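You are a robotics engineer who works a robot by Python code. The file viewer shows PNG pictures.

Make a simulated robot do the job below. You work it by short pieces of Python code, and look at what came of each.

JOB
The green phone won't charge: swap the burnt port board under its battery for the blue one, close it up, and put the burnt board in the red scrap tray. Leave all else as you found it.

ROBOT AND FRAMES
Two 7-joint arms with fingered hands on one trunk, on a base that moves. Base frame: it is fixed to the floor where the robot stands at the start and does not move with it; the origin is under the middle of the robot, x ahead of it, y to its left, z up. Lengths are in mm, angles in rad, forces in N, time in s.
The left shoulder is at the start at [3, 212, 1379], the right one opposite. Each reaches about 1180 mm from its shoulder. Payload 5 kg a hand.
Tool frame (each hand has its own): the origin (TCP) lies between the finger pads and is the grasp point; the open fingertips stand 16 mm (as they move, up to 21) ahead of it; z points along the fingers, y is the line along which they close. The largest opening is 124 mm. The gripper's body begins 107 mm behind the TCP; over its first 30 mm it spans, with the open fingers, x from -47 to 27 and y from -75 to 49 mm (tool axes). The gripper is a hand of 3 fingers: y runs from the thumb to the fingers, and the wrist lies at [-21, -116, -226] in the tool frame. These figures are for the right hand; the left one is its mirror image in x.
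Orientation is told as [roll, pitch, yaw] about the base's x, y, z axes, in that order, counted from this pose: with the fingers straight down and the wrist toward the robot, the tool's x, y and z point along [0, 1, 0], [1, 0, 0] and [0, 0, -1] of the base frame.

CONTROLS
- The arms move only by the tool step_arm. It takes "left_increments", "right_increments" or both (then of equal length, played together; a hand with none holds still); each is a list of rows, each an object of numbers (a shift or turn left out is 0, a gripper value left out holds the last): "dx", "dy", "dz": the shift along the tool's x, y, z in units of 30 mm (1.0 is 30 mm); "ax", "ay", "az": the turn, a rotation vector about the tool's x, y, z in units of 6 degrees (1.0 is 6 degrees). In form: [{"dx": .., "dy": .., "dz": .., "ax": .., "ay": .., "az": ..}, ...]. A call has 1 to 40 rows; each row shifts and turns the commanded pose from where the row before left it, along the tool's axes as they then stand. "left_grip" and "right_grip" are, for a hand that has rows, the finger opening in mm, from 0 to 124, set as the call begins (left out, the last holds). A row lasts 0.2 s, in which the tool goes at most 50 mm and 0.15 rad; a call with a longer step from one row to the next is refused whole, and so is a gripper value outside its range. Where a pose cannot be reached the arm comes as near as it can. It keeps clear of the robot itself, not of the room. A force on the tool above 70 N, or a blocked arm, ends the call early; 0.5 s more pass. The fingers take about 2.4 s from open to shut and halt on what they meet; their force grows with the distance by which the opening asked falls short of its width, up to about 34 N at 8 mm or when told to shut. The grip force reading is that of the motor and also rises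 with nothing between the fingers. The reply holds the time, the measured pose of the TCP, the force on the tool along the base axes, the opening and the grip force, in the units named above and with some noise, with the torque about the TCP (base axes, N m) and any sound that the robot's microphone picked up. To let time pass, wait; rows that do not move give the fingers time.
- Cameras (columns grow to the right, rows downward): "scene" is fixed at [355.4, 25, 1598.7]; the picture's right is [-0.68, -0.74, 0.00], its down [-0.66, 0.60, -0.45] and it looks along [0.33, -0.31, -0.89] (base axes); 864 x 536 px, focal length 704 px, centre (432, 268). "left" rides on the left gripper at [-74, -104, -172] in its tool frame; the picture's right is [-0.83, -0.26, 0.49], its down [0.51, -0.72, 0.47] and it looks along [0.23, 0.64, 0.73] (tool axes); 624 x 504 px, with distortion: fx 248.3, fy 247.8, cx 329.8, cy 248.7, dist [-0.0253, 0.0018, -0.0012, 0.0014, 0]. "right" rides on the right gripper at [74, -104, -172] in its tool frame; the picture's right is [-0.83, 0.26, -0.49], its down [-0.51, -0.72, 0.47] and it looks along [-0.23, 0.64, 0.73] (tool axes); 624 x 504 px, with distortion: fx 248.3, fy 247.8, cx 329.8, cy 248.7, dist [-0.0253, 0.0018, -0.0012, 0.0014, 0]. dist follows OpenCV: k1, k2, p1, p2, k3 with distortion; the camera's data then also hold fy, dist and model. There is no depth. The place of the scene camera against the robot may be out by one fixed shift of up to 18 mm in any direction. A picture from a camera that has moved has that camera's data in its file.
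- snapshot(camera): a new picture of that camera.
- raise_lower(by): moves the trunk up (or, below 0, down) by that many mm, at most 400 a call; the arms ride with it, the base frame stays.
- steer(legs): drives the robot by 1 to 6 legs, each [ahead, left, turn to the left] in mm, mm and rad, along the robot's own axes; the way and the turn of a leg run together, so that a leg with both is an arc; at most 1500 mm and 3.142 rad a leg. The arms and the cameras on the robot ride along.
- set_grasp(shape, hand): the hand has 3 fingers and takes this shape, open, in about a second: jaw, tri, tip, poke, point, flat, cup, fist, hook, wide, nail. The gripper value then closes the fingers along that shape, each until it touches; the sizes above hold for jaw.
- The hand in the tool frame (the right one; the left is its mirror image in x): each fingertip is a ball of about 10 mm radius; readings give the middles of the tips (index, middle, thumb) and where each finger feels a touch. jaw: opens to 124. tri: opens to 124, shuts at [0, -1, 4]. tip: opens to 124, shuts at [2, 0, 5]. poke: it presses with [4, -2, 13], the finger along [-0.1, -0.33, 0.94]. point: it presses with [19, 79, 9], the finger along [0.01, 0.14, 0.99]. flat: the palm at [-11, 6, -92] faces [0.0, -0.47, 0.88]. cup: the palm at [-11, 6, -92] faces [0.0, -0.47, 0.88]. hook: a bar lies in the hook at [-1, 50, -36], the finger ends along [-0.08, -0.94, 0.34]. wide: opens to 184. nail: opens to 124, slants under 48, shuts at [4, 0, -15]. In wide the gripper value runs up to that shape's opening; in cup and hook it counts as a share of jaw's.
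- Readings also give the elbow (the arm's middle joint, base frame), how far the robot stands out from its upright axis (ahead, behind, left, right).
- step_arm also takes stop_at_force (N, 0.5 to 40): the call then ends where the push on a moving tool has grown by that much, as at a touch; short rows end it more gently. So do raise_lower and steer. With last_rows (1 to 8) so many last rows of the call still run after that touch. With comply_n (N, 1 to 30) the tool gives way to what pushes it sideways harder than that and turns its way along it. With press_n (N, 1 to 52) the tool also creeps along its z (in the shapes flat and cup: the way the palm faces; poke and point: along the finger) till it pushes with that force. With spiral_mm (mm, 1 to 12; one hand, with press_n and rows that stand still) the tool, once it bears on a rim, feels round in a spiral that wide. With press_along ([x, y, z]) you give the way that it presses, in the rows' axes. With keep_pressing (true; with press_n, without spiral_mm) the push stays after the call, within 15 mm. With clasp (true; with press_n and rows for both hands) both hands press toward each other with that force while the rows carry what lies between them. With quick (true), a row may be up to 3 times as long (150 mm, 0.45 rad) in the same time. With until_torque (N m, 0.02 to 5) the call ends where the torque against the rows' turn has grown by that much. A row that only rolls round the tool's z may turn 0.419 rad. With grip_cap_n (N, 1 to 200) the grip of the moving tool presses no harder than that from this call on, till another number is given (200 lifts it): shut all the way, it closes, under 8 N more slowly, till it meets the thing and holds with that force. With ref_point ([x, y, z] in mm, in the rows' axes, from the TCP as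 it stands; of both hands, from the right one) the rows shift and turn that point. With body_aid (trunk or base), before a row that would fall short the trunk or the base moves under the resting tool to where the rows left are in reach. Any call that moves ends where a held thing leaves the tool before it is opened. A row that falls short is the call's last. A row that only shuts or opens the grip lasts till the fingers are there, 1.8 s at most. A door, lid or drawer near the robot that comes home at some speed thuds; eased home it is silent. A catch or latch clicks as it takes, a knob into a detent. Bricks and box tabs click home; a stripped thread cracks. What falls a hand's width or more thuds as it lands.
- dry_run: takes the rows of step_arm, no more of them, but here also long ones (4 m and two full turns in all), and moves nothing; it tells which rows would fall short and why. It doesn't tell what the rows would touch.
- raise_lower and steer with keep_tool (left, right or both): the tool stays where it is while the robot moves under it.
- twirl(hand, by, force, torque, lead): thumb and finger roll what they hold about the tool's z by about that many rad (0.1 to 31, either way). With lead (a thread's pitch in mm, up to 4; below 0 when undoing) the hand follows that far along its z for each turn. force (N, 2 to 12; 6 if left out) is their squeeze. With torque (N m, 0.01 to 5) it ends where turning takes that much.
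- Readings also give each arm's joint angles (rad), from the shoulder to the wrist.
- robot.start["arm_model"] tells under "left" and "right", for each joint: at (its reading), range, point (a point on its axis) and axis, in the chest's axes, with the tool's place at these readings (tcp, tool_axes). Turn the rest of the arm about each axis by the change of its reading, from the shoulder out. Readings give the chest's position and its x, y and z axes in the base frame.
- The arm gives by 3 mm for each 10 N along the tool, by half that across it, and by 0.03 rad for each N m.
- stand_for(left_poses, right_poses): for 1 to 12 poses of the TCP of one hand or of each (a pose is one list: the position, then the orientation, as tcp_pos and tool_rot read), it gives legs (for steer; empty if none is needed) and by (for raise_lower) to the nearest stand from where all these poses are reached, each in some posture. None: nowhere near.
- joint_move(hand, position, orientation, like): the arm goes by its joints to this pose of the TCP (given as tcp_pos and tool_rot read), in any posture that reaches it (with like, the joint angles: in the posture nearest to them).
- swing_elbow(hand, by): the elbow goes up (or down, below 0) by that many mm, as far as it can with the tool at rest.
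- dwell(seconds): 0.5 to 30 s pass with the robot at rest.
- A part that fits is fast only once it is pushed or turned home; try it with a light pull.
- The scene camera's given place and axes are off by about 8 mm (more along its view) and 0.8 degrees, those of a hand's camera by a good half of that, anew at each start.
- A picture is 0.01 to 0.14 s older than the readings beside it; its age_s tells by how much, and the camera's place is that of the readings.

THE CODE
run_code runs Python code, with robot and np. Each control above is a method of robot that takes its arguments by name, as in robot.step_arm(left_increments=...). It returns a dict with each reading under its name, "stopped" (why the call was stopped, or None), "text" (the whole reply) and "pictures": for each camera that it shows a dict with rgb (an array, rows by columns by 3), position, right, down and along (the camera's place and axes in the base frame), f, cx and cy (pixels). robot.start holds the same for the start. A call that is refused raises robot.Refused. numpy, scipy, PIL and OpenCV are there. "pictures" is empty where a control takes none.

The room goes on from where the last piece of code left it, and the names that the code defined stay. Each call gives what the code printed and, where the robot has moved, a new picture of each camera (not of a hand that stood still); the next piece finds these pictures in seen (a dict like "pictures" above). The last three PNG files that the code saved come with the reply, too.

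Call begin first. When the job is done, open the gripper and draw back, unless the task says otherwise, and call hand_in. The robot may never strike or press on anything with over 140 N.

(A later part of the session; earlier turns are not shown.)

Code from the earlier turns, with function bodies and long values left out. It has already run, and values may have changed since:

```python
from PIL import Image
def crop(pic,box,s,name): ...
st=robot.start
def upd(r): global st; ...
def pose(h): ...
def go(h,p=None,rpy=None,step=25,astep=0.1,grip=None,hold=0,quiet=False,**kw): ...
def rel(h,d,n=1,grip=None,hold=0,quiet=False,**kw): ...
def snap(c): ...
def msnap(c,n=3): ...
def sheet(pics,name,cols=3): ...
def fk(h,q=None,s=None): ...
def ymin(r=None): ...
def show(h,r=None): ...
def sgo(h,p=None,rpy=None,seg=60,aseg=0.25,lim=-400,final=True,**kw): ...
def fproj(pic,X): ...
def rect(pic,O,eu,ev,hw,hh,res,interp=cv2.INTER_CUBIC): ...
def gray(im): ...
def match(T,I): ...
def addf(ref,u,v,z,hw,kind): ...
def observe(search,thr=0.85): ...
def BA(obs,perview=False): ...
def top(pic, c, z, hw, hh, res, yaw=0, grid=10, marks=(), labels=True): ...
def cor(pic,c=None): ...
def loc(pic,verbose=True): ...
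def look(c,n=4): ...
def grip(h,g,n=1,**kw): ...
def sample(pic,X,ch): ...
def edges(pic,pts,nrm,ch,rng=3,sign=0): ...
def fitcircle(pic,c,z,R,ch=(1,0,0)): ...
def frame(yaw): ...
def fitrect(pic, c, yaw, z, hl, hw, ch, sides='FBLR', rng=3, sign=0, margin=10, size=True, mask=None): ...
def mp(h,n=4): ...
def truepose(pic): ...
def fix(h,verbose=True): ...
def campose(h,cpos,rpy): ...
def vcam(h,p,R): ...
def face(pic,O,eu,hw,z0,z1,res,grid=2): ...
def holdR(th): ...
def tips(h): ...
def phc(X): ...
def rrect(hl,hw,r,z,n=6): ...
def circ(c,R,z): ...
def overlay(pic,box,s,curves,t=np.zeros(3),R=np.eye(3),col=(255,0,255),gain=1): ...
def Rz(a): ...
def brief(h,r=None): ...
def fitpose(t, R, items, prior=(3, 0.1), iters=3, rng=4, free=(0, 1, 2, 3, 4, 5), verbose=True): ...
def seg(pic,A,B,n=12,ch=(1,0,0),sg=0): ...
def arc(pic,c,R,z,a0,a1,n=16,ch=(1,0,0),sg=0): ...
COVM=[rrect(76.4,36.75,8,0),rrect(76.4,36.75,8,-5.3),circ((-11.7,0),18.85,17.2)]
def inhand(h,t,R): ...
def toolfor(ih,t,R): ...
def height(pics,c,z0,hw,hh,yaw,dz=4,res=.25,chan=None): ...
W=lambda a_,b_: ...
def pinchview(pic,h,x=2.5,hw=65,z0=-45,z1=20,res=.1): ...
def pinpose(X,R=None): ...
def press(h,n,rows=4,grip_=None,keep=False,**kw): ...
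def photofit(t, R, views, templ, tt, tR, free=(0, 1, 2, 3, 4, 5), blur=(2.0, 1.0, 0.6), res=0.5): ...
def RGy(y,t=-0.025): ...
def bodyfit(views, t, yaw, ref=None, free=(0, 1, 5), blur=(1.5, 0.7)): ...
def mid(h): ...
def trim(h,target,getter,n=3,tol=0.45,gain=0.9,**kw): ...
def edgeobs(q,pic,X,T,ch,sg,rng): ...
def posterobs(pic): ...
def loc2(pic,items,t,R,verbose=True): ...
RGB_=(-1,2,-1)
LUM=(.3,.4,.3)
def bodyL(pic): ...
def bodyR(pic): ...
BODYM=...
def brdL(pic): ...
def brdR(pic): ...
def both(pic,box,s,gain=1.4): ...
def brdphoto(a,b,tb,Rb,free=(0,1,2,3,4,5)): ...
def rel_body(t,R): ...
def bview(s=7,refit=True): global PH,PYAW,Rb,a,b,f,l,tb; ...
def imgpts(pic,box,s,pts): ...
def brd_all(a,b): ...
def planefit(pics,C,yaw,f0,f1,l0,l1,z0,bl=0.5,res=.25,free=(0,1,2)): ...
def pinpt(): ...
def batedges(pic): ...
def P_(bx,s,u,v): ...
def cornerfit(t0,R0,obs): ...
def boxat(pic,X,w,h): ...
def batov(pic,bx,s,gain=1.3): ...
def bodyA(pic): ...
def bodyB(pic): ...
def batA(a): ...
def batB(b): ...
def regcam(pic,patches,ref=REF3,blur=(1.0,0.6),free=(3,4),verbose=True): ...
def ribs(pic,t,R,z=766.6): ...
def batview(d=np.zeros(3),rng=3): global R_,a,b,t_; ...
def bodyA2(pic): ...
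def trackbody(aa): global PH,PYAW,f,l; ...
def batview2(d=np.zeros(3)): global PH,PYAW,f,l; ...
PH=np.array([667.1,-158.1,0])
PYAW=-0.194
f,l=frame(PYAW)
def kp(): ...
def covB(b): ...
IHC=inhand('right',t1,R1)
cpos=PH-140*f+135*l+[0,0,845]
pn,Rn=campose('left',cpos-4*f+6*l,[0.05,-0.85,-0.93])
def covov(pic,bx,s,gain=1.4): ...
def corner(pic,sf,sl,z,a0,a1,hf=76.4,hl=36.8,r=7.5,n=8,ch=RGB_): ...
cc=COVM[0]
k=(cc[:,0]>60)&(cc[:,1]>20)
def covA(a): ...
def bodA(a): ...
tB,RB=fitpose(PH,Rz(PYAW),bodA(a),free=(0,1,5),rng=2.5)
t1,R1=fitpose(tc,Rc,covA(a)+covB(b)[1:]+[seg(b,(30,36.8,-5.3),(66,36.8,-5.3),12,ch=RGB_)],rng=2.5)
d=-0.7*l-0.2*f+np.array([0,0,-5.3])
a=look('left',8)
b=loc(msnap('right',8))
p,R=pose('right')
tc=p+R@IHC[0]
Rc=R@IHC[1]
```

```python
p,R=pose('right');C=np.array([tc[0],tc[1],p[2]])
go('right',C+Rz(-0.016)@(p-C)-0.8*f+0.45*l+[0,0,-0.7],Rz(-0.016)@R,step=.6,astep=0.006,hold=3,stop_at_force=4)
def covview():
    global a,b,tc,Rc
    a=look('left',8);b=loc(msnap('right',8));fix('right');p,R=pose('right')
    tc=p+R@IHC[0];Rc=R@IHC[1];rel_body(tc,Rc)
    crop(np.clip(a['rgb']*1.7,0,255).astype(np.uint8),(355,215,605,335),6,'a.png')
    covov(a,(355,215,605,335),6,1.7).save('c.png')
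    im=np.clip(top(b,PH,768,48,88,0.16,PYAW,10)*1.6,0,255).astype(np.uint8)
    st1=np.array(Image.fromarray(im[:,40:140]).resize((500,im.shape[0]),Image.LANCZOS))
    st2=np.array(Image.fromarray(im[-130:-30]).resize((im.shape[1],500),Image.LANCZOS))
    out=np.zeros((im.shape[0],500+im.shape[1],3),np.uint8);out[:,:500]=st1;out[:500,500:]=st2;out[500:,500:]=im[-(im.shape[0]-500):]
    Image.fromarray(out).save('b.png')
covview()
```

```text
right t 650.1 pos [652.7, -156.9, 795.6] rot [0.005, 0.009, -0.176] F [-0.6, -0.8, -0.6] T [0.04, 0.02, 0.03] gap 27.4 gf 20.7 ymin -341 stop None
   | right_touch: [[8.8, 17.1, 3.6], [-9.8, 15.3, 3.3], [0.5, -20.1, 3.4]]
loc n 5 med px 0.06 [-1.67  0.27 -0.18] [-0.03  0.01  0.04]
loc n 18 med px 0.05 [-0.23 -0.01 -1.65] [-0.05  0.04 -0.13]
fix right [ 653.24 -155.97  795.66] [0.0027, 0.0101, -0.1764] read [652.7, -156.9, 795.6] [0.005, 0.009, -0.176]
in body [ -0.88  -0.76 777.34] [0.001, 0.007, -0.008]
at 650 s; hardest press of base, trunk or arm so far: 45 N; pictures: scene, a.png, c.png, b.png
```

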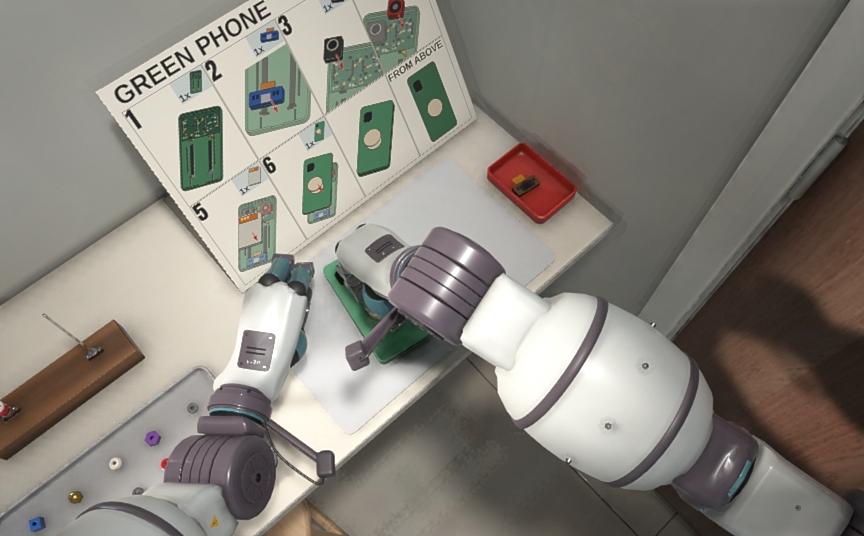

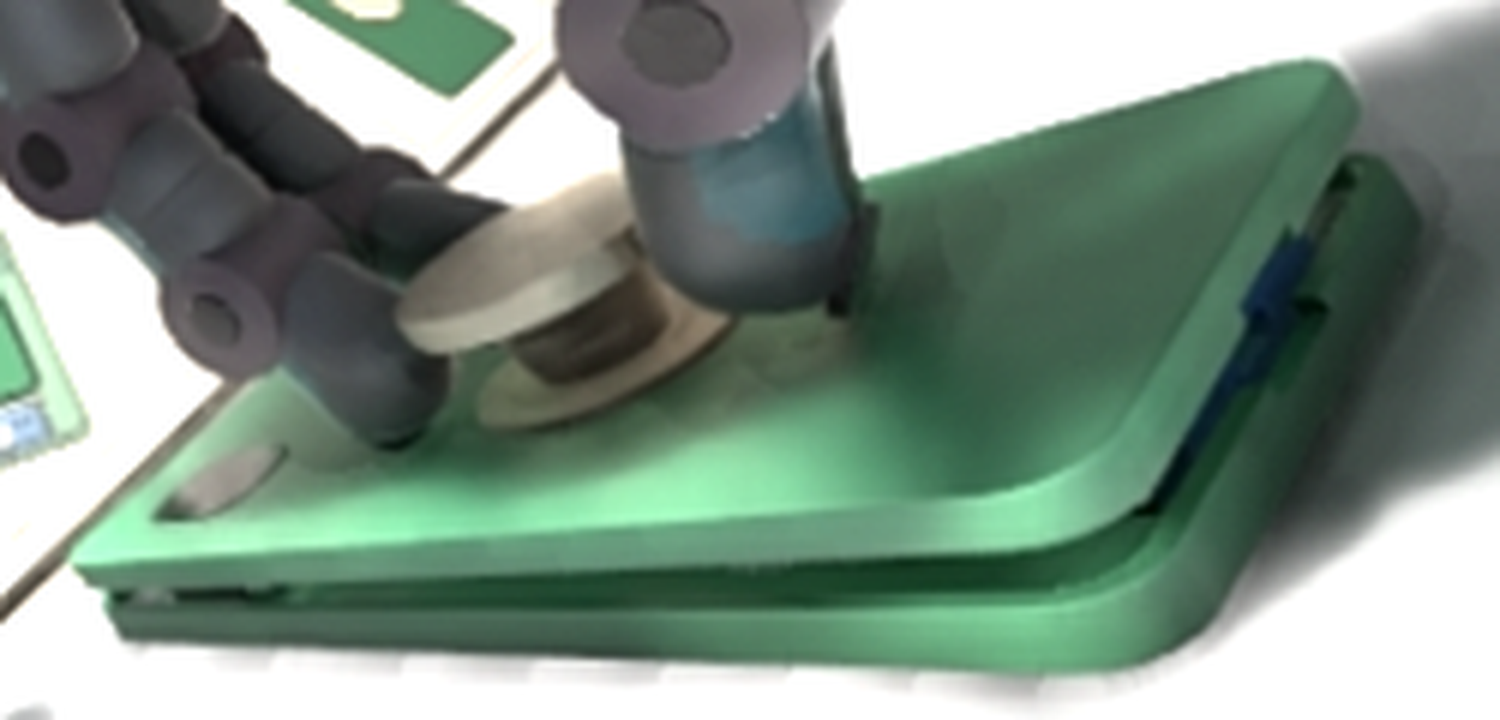

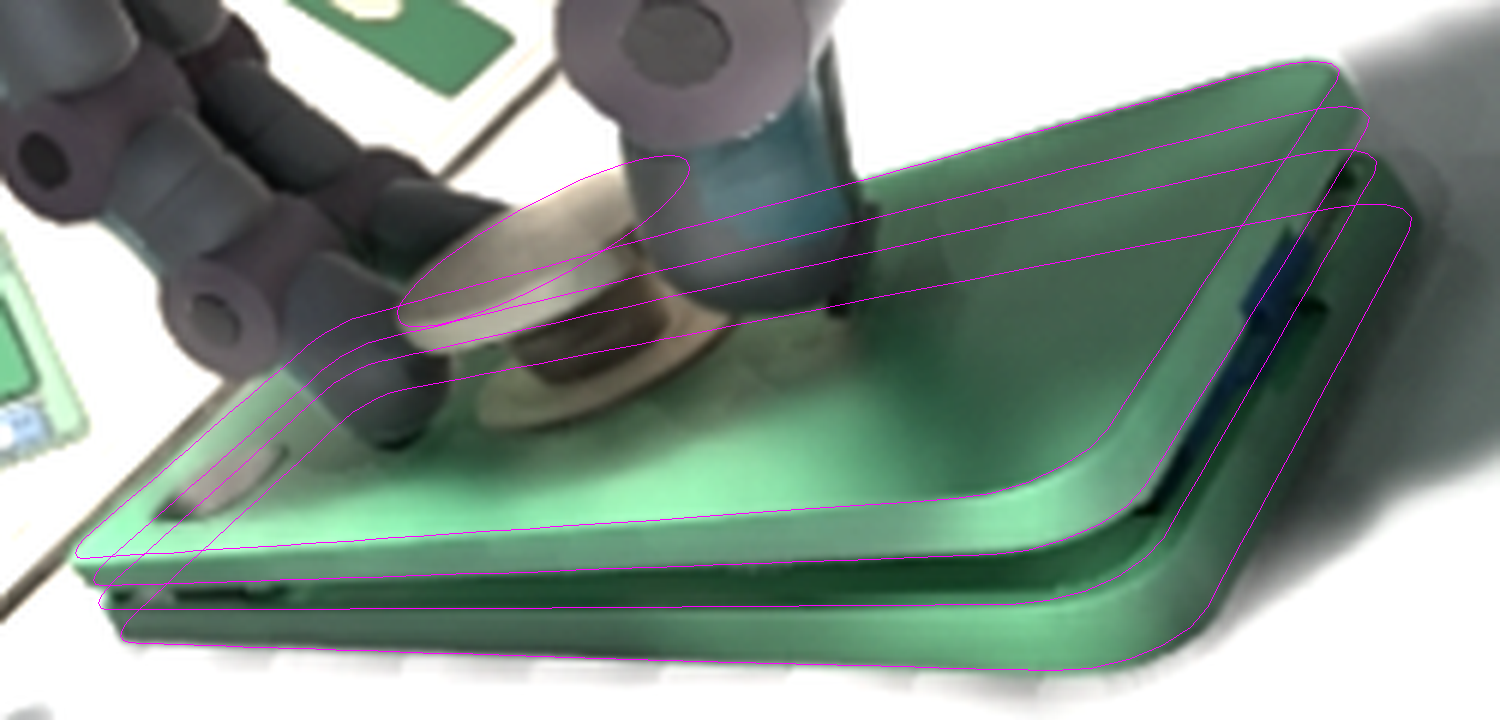

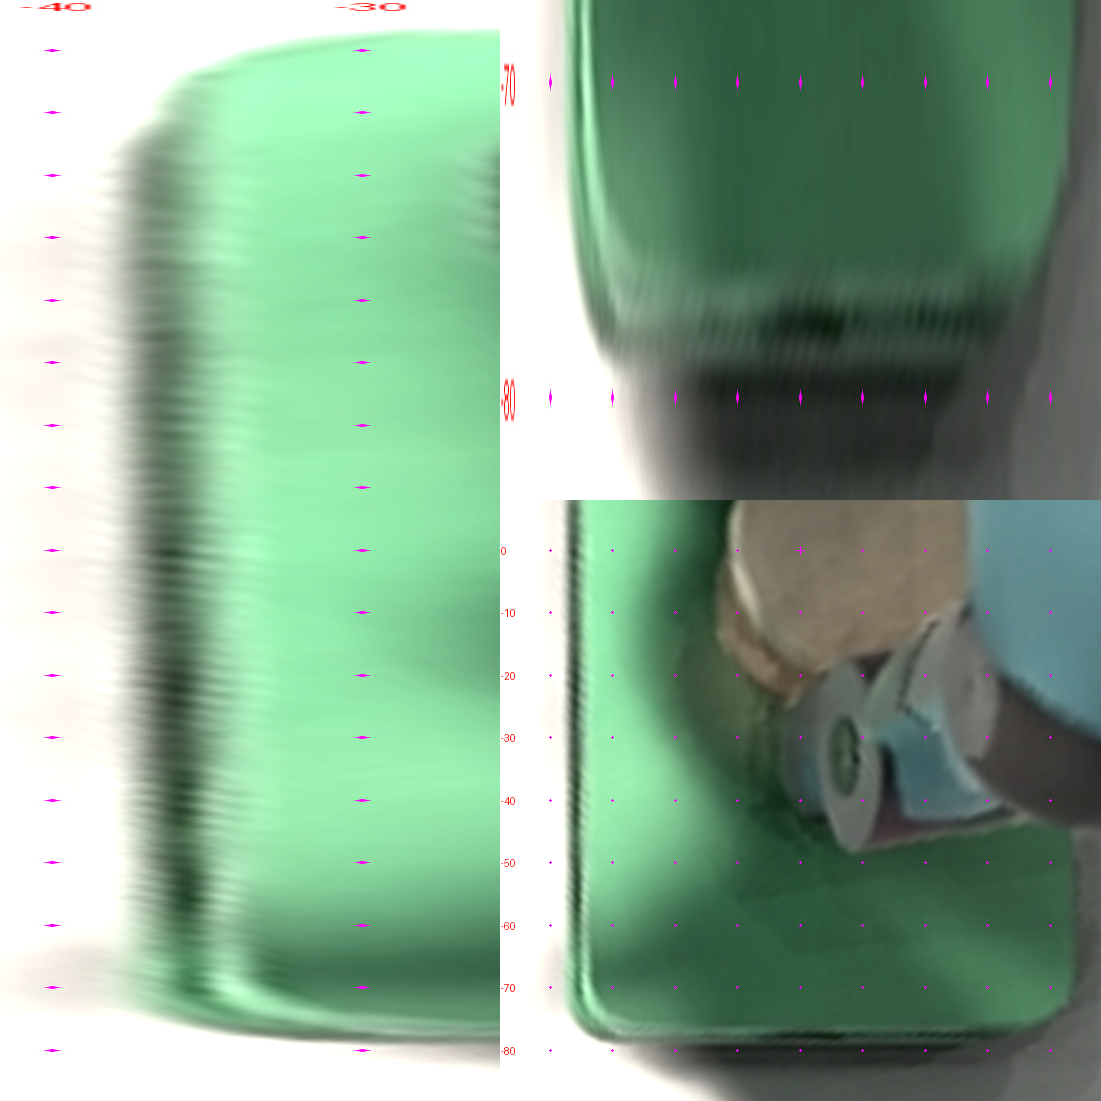

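```python
rel('right',0.3*l+np.array([0,0,-4.5]),n=6,hold=3,stop_at_force=4)
covview()
```

```text
right t 651.9 pos [654.3, -154.9, 793.1] rot [0.005, 0.011, -0.176] F [-1.2, 0.2, -0.3] T [0.01, 0.01, -0.04] gap 27.5 gf 20.1 ymin -340 stop stopped in row 6 (right hand): the force on the tool changed by as much as was asked; the commanded pose now lies on the row's line, as far along as the tool got
   | right_touch: [[8.6, 16.4, 4.3], [-10.6, 15.9, 3.9], [1.2, -20.3, 2.7]]
loc n 5 med px 0.06 [-1.67  0.27 -0.06] [-0.04 -0.    0.05]
loc n 18 med px 0.04 [ 0.23 -0.54 -1.24] [0.02 0.02 0.  ]
fix right [ 653.06 -154.75  793.99] [0.0028, 0.0103, -0.1761] read [654.3, -154.9, 793.1] [0.005, 0.011, -0.176]
in body [ -1.3    0.41 775.67] [0.001, 0.007, -0.008]
at 652 s; hardest press of base, trunk or arm so far: 45 N; pictures: scene, a.png, c.png, b.png
```

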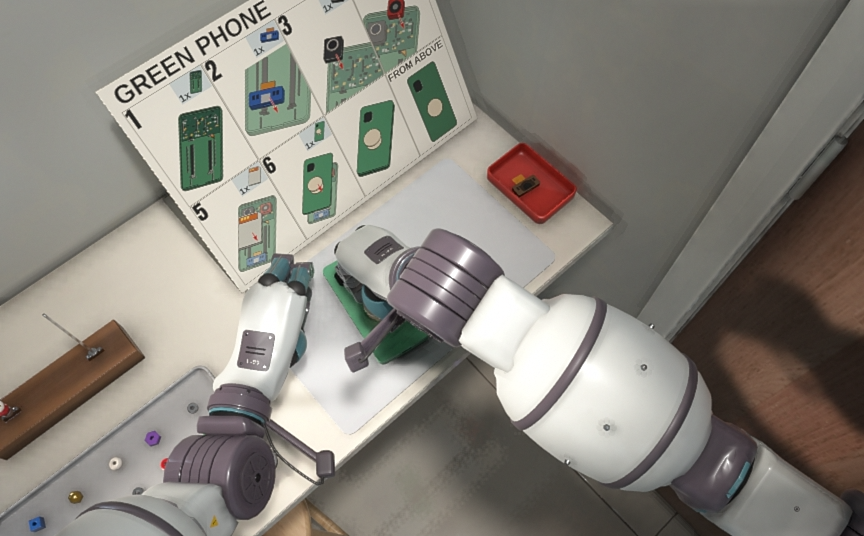

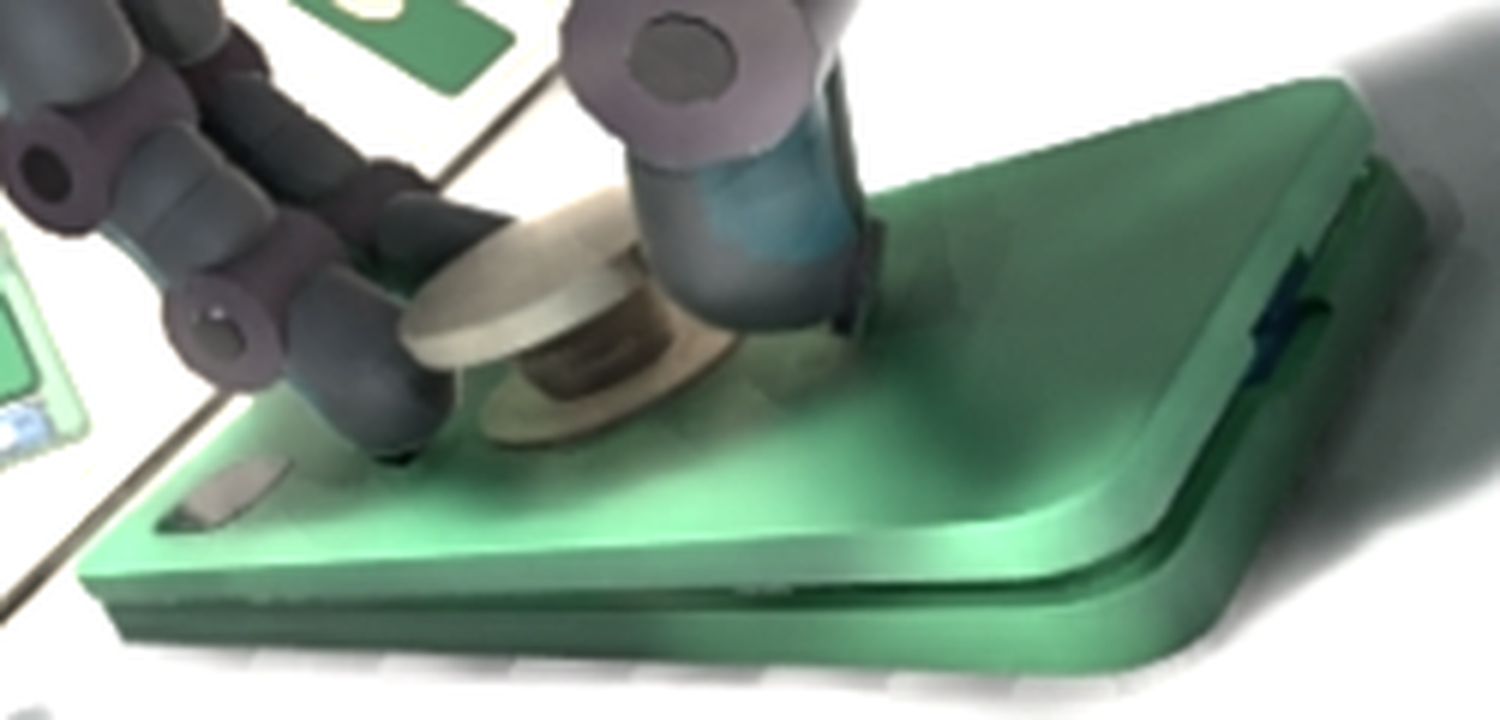

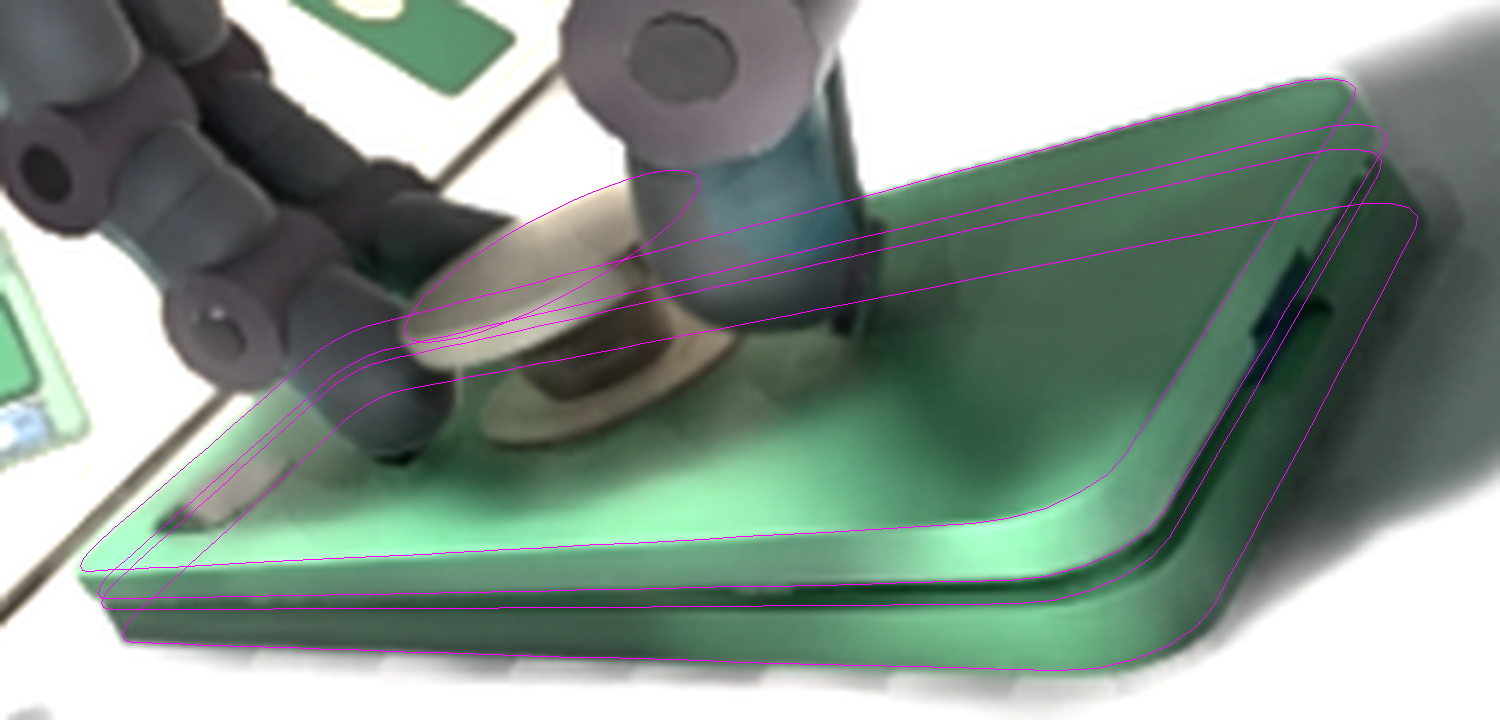

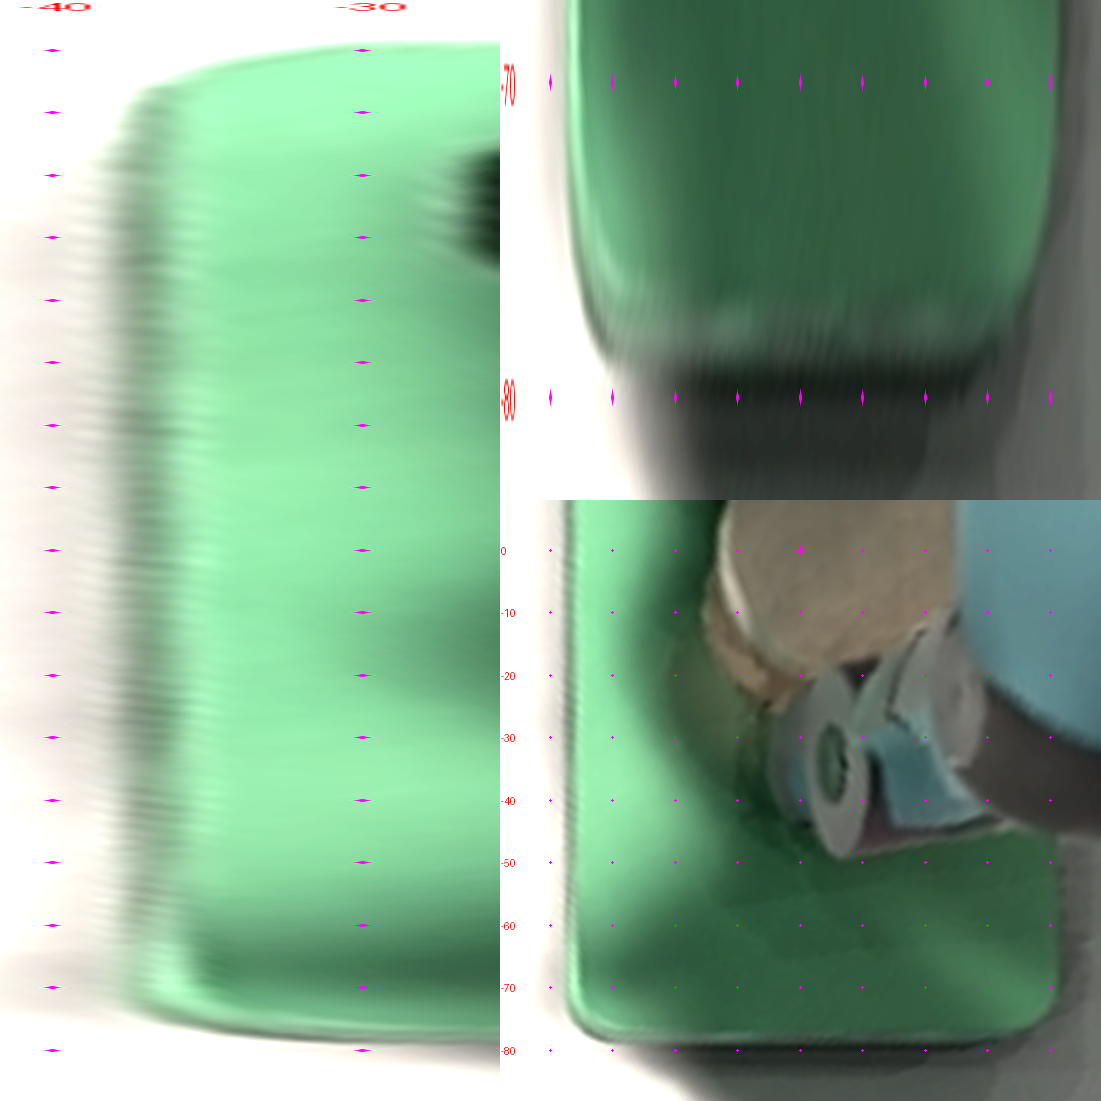

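```python
press('right',6,rows=6);fix('right')
press('right',12,rows=6)
covview()
```

```text
right t 653.3 pos [653.8, -156.6, 790.1] rot [0.002, 0.003, -0.179] F [2.0, -1.4, 5.2] T [0.04, -0.12, -0.05] gap 27.5 gf 19.4 ymin -339 stop None
   | right_touch: [[10.9, 17.7, 7.3], [-11.1, 16.5, 3.9], [0.6, -20.3, 3.9]]
fix right [ 653.76 -155.41  791.24] [0.0045, 0.0041, -0.1778] read [653.8, -156.6, 790.1] [0.002, 0.003, -0.179]
right t 654.8 pos [654.0, -156.5, 790.0] rot [0.004, 0.003, -0.179] F [0.6, -1.8, 11.7] T [0.07, 0.0, 0.0] gap 27.4 gf 19.5 ymin -339 stop None
   | right_touch: [[9.9, 19.7, 8.3], [-10.8, 16.1, 5.4], [1.7, -21.9, 6.4]]
loc n 5 med px 0.07 [-0.66 -0.03  0.03] [-0.02  0.07  0.07]
loc n 19 med px 0.06 [ 0.11 -0.24 -1.13] [ 0.07  0.01 -0.08]
fix right [ 653.79 -155.31  791.13] [0.0056, 0.0052, -0.1777] read [654.0, -156.5, 790.0] [0.004, 0.003, -0.179]
in body [ -0.38   0.03 772.88] [0.004, 0.002, -0.01]
at 655 s; hardest press of base, trunk or arm so far: 45 N; pictures: scene, a.png, c.png, b.png
```

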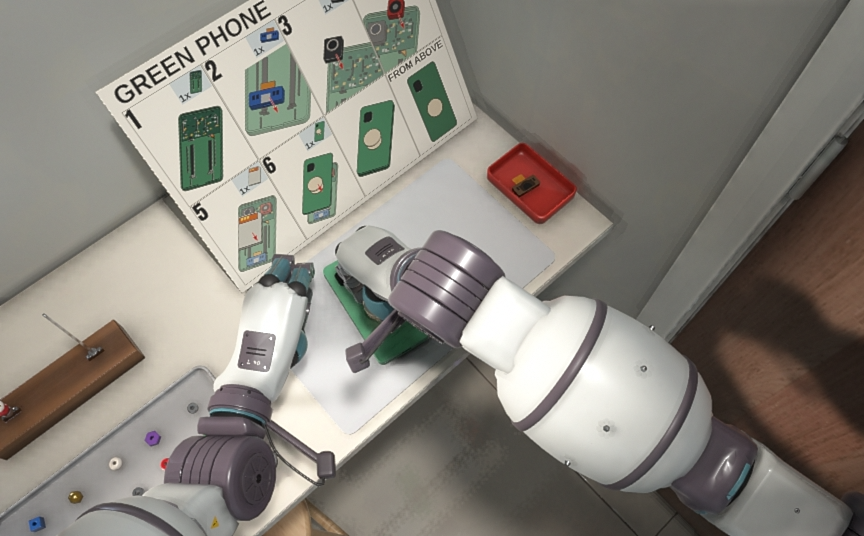

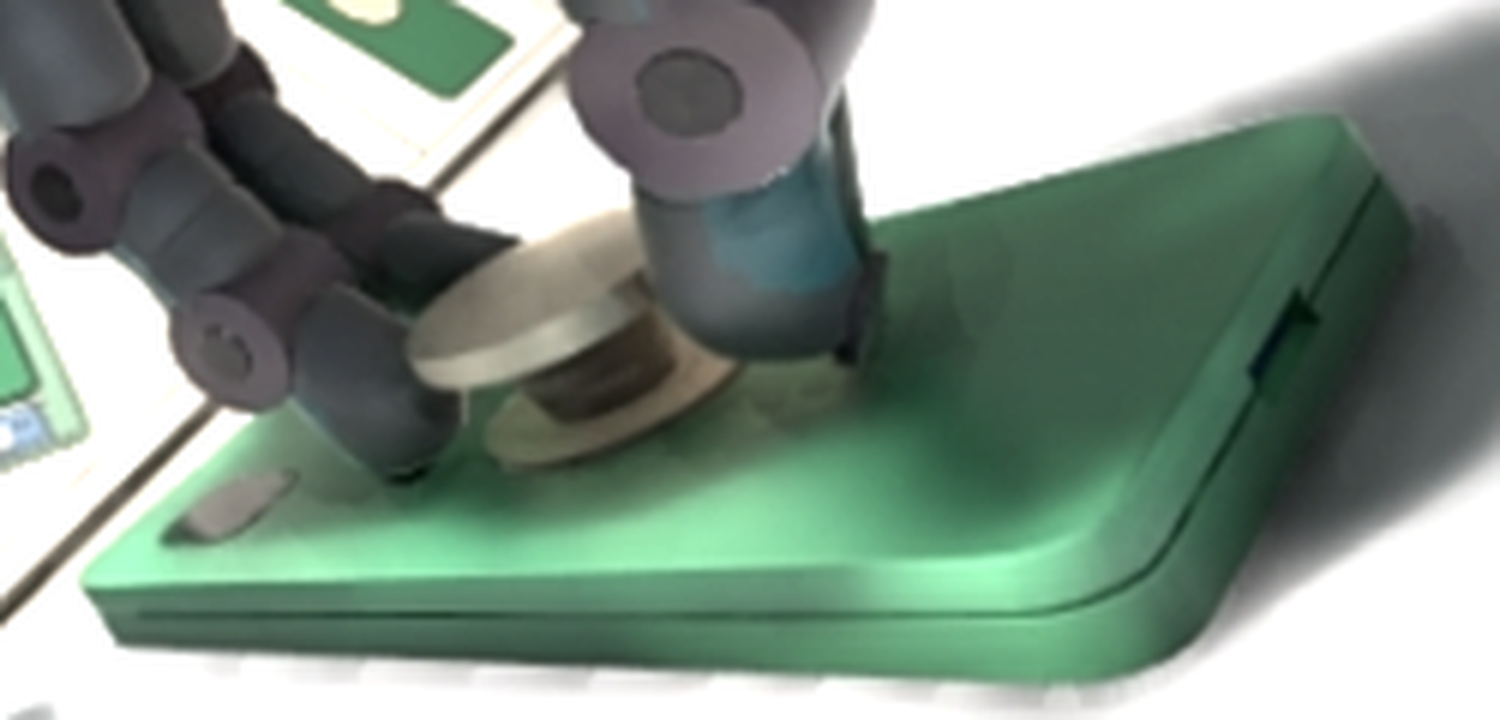

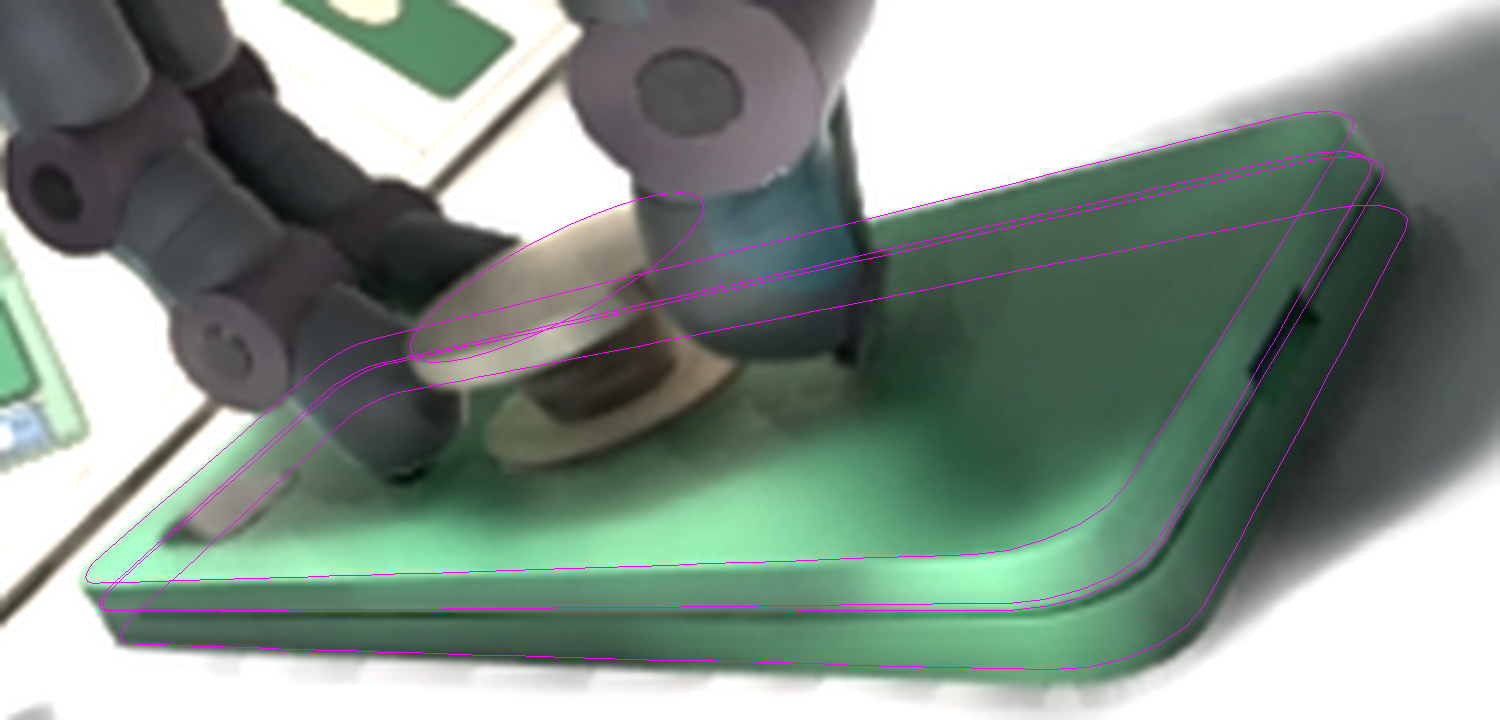

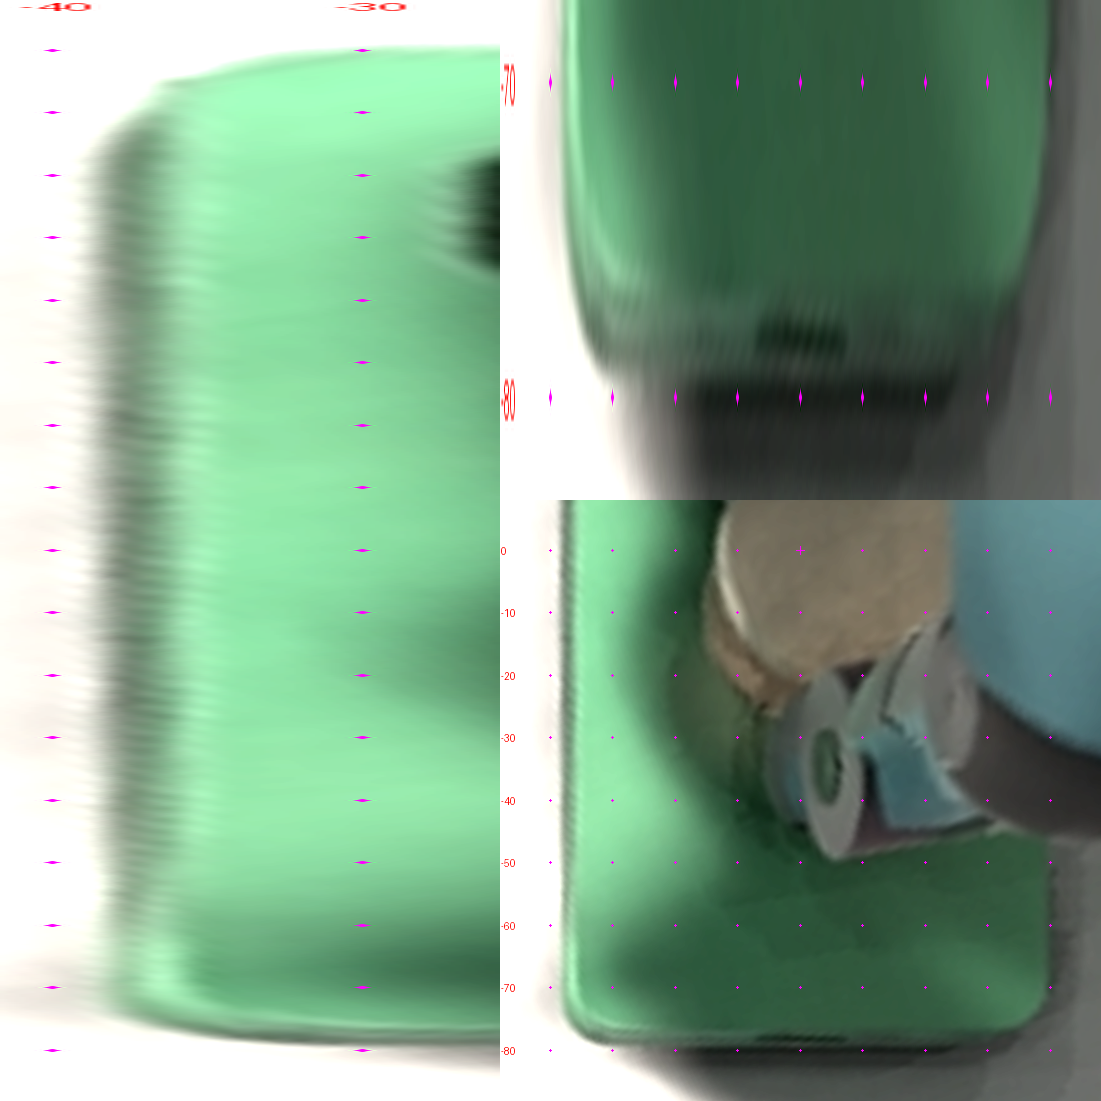

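```python
print([k for k in st if 'left' not in k and 'right' not in k], {k:v for k,v in st.items() if 'sound' in k or 'heard' in k})
r=press('right',20,rows=8);print({k:v for k,v in r.items() if 'sound' in k or 'heard' in k});print(r['text'][:900])
covview()
```

```text
['stopped', 'text', 'time', 'robot x, y, heading', 'stands out', 'chest position', 'chest axes', 'hardest press of base, trunk or arm so far', 'stops so far', 'pictures'] {}
right t 656.6 pos [654.2, -156.6, 789.9] rot [0.002, 0.005, -0.183] F [-0.3, -1.2, 18.7] T [0.13, 0.1, -0.09] gap 27.4 gf 20.0 ymin -337 stop None
   | right_touch: [[10.1, 19.6, 8.4], [-11.5, 16.3, 3.8], [3.2, -24.0, 6.7]]
{}
time: 656.6
left_tcp_pos: [728.1, -101.4, 812.0]
left_tool_rot: [0.05, -0.849, -0.928]
left_ft_force: [-0.4, -0.5, -0.4]
left_mean force: [0.03, 0.1, 0.03]
left_ft_torque: [-0.01, 0.0, 0.01]
left_finger_gap: 7.0
left_grasp_force: 0.0
left_shape: tip
left_fingertips: [[-2.6, 14.6, 6.7], [13.3, -3.8, -57.1], [0.1, -15.2, 3.6]]
left_joint angles: [1.206, 0.22, -2.0, 1.164, -1.407, -0.616, 2.749]
left_elbow: [415.6, 405.2, 1145.7]
right_tcp_pos: [654.2, -156.6, 789.9]
right_tool_rot: [0.002, 0.005, -0.183]
right_ft_force: [-0.3, -1.2, 18.7]
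right_mean force: [-0.08, -2.47, 18.69]
right_ft_torque: [0.13, 0.1, -0.09]
right_finger_gap: 27.4
right_grasp_force: 20.0
right_shape: tri
right_fingertips: [[12.8, 21.5, 3.9], [-12.3, 20.4, 4.9], [0.9, -26.5, 2.9]]
right_touch: [[10.1, 19.6, 8.4], [-11.5, 16.3, 3.8], [3.2, -24.0, 6.7]]
right_joint angles: [0.286, 0.37, -0.215, 1.73, 0.133, -1.23, 0.463]
loc n 5 med px 0.06 [-0.7   0.01  0.06] [-0.02  0.08  0.08]
loc n 19 med px 0.05 [-0.62  0.08 -1.48] [ 0.   -0.05 -0.13]
fix right [ 654.04 -155.45  791.08] [0.0039, 0.0064, -0.1814] read [654.2, -156.6, 789.9] [0.002, 0.005, -0.183]
in body [ -0.13  -0.14 772.81] [0.003, 0.003, -0.013]
at 657 s; hardest press of base, trunk or arm so far: 45 N; pictures: scene, a.png, c.png, b.png
```

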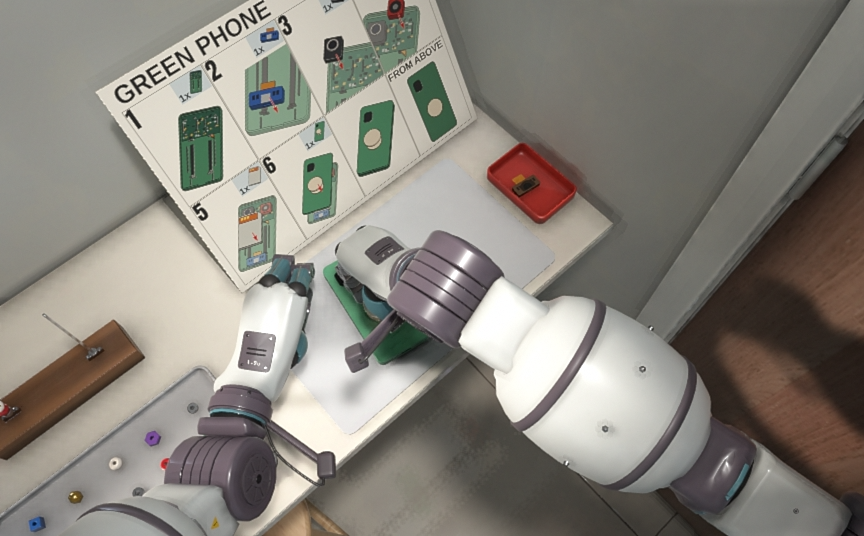

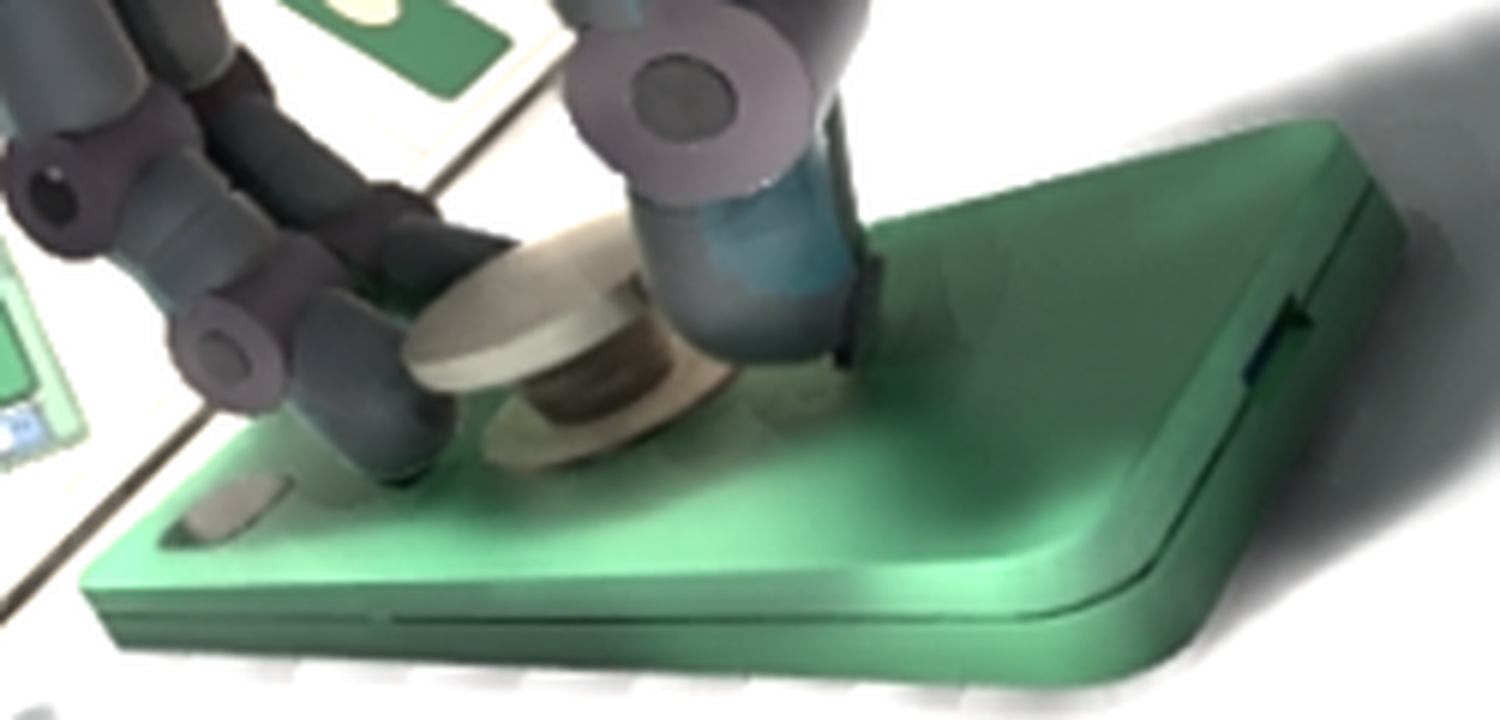

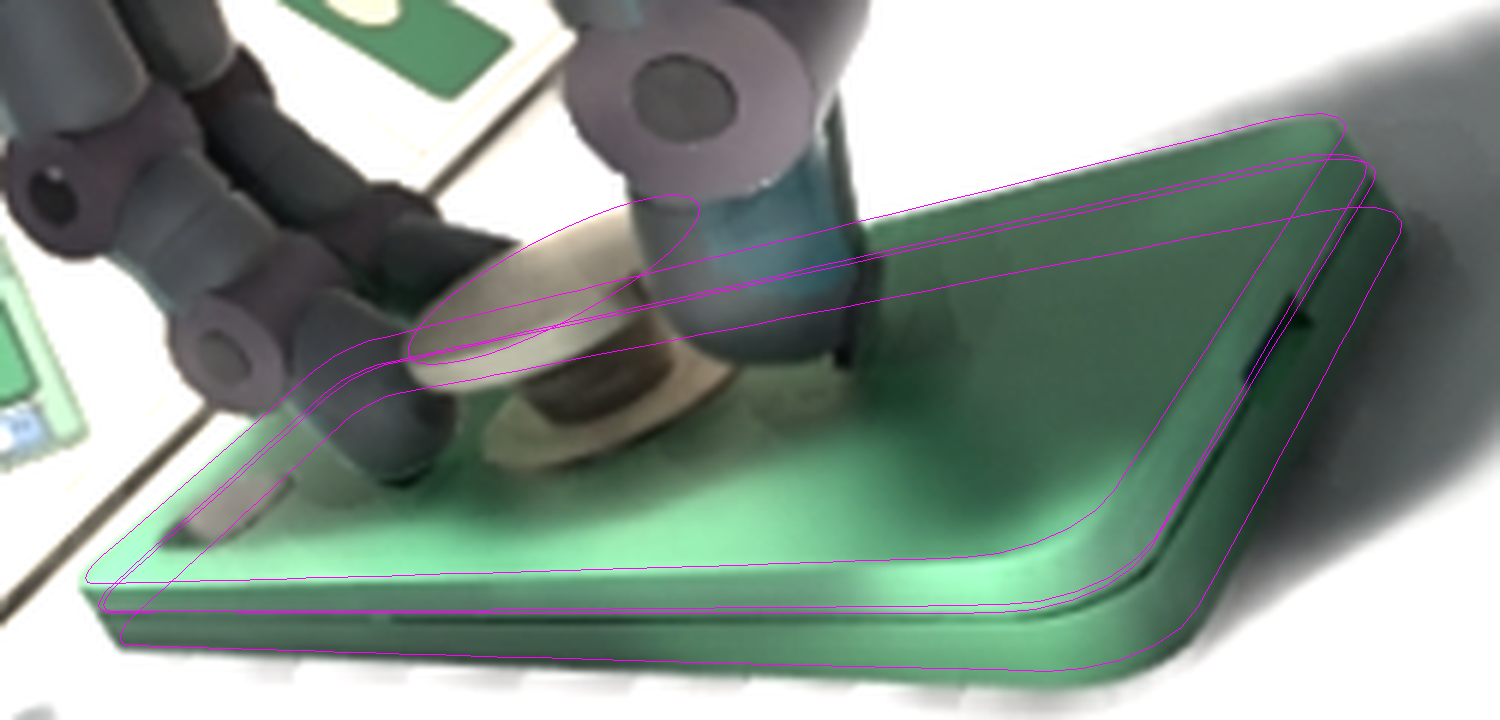

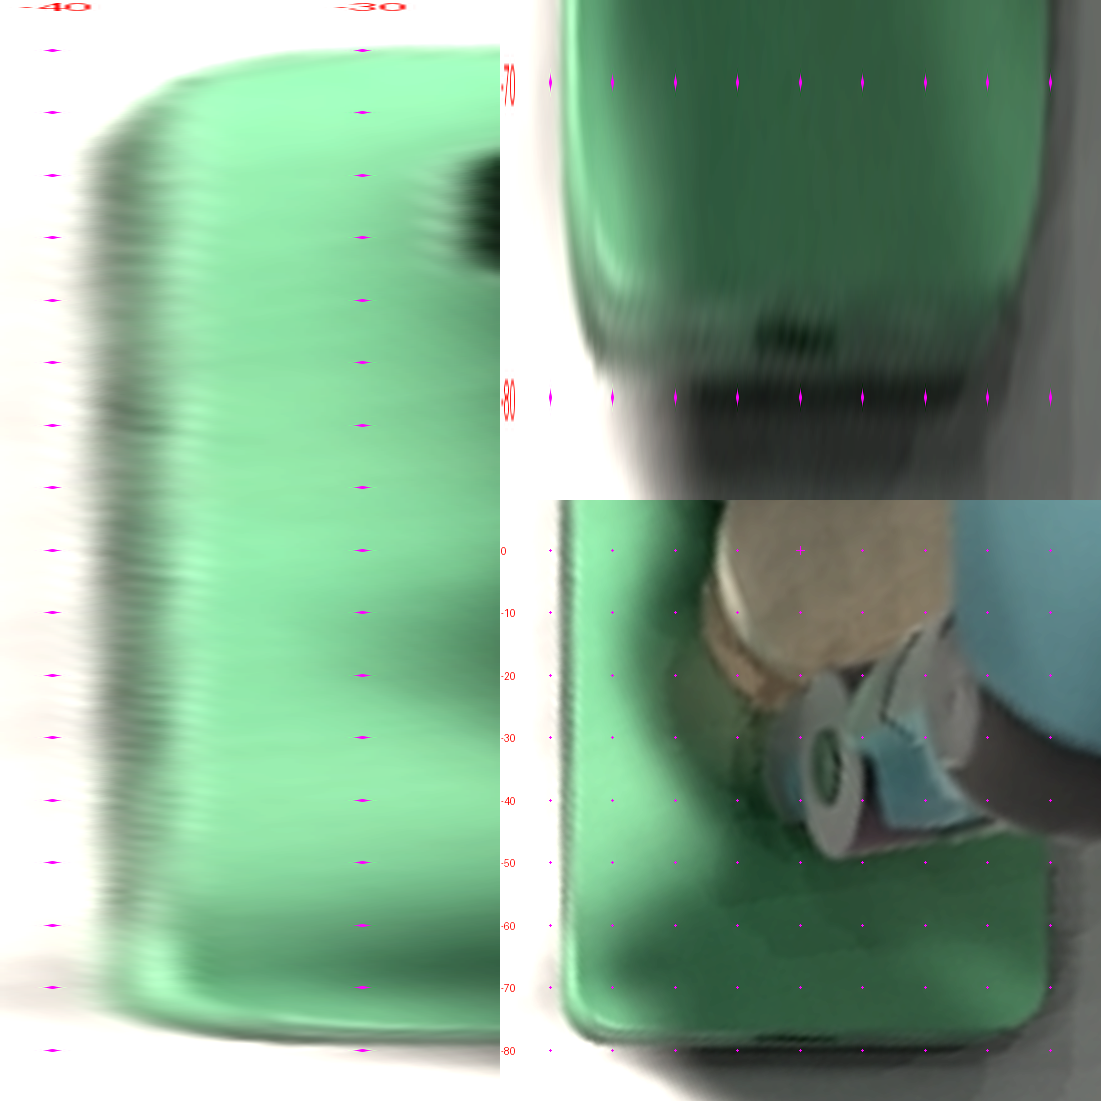

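```python
press('right',1.5,rows=8)
rel('right',[0,0,5],n=5,hold=2)
r=upd(robot.dwell(seconds=1.5));print(r['right_mean force'] if 'right_mean force' in r else r['right_ft_force'])
covview()
```

```text
right t 658.6 pos [655.0, -155.2, 789.8] rot [0.0, 0.009, -0.18] F [-0.7, 0.1, 3.4] T [0.06, -0.04, -0.02] gap 27.1 gf 20.7 ymin -338 stop None
   | right_touch: [[9.8, 18.5, 6.7], [-10.5, 16.1, 3.2], [0.3, -20.9, 3.9]]
right t 660.0 pos [653.4, -154.9, 793.4] rot [0.0, 0.011, -0.18] F [-0.1, 0.8, -1.3] T [0.02, 0.01, 0.0] gap 27.0 gf 19.9 ymin -339 stop None
   | right_touch: [[9.1, 17.6, 3.4], [-10.1, 16.2, 4.3], [1.7, -20.4, 3.1]]
[0.14, 0.12, -1.64]
loc n 5 med px 0.06 [-0.69  0.7  -0.16] [-0.09  0.04  0.07]
loc n 17 med px 0.04 [-0.07 -0.58 -1.56] [ 0.04  0.04 -0.04]
fix right [ 653.53 -155.57  793.7 ] [-0.0009, 0.0111, -0.1786] read [653.1, -154.9, 792.9] [-0.001, 0.01, -0.18]
in body [ -0.69  -0.41 775.37] [-0.002, 0.008, -0.011]
at 662 s; hardest press of base, trunk or arm so far: 45 N; pictures: scene, a.png, c.png, b.png
```

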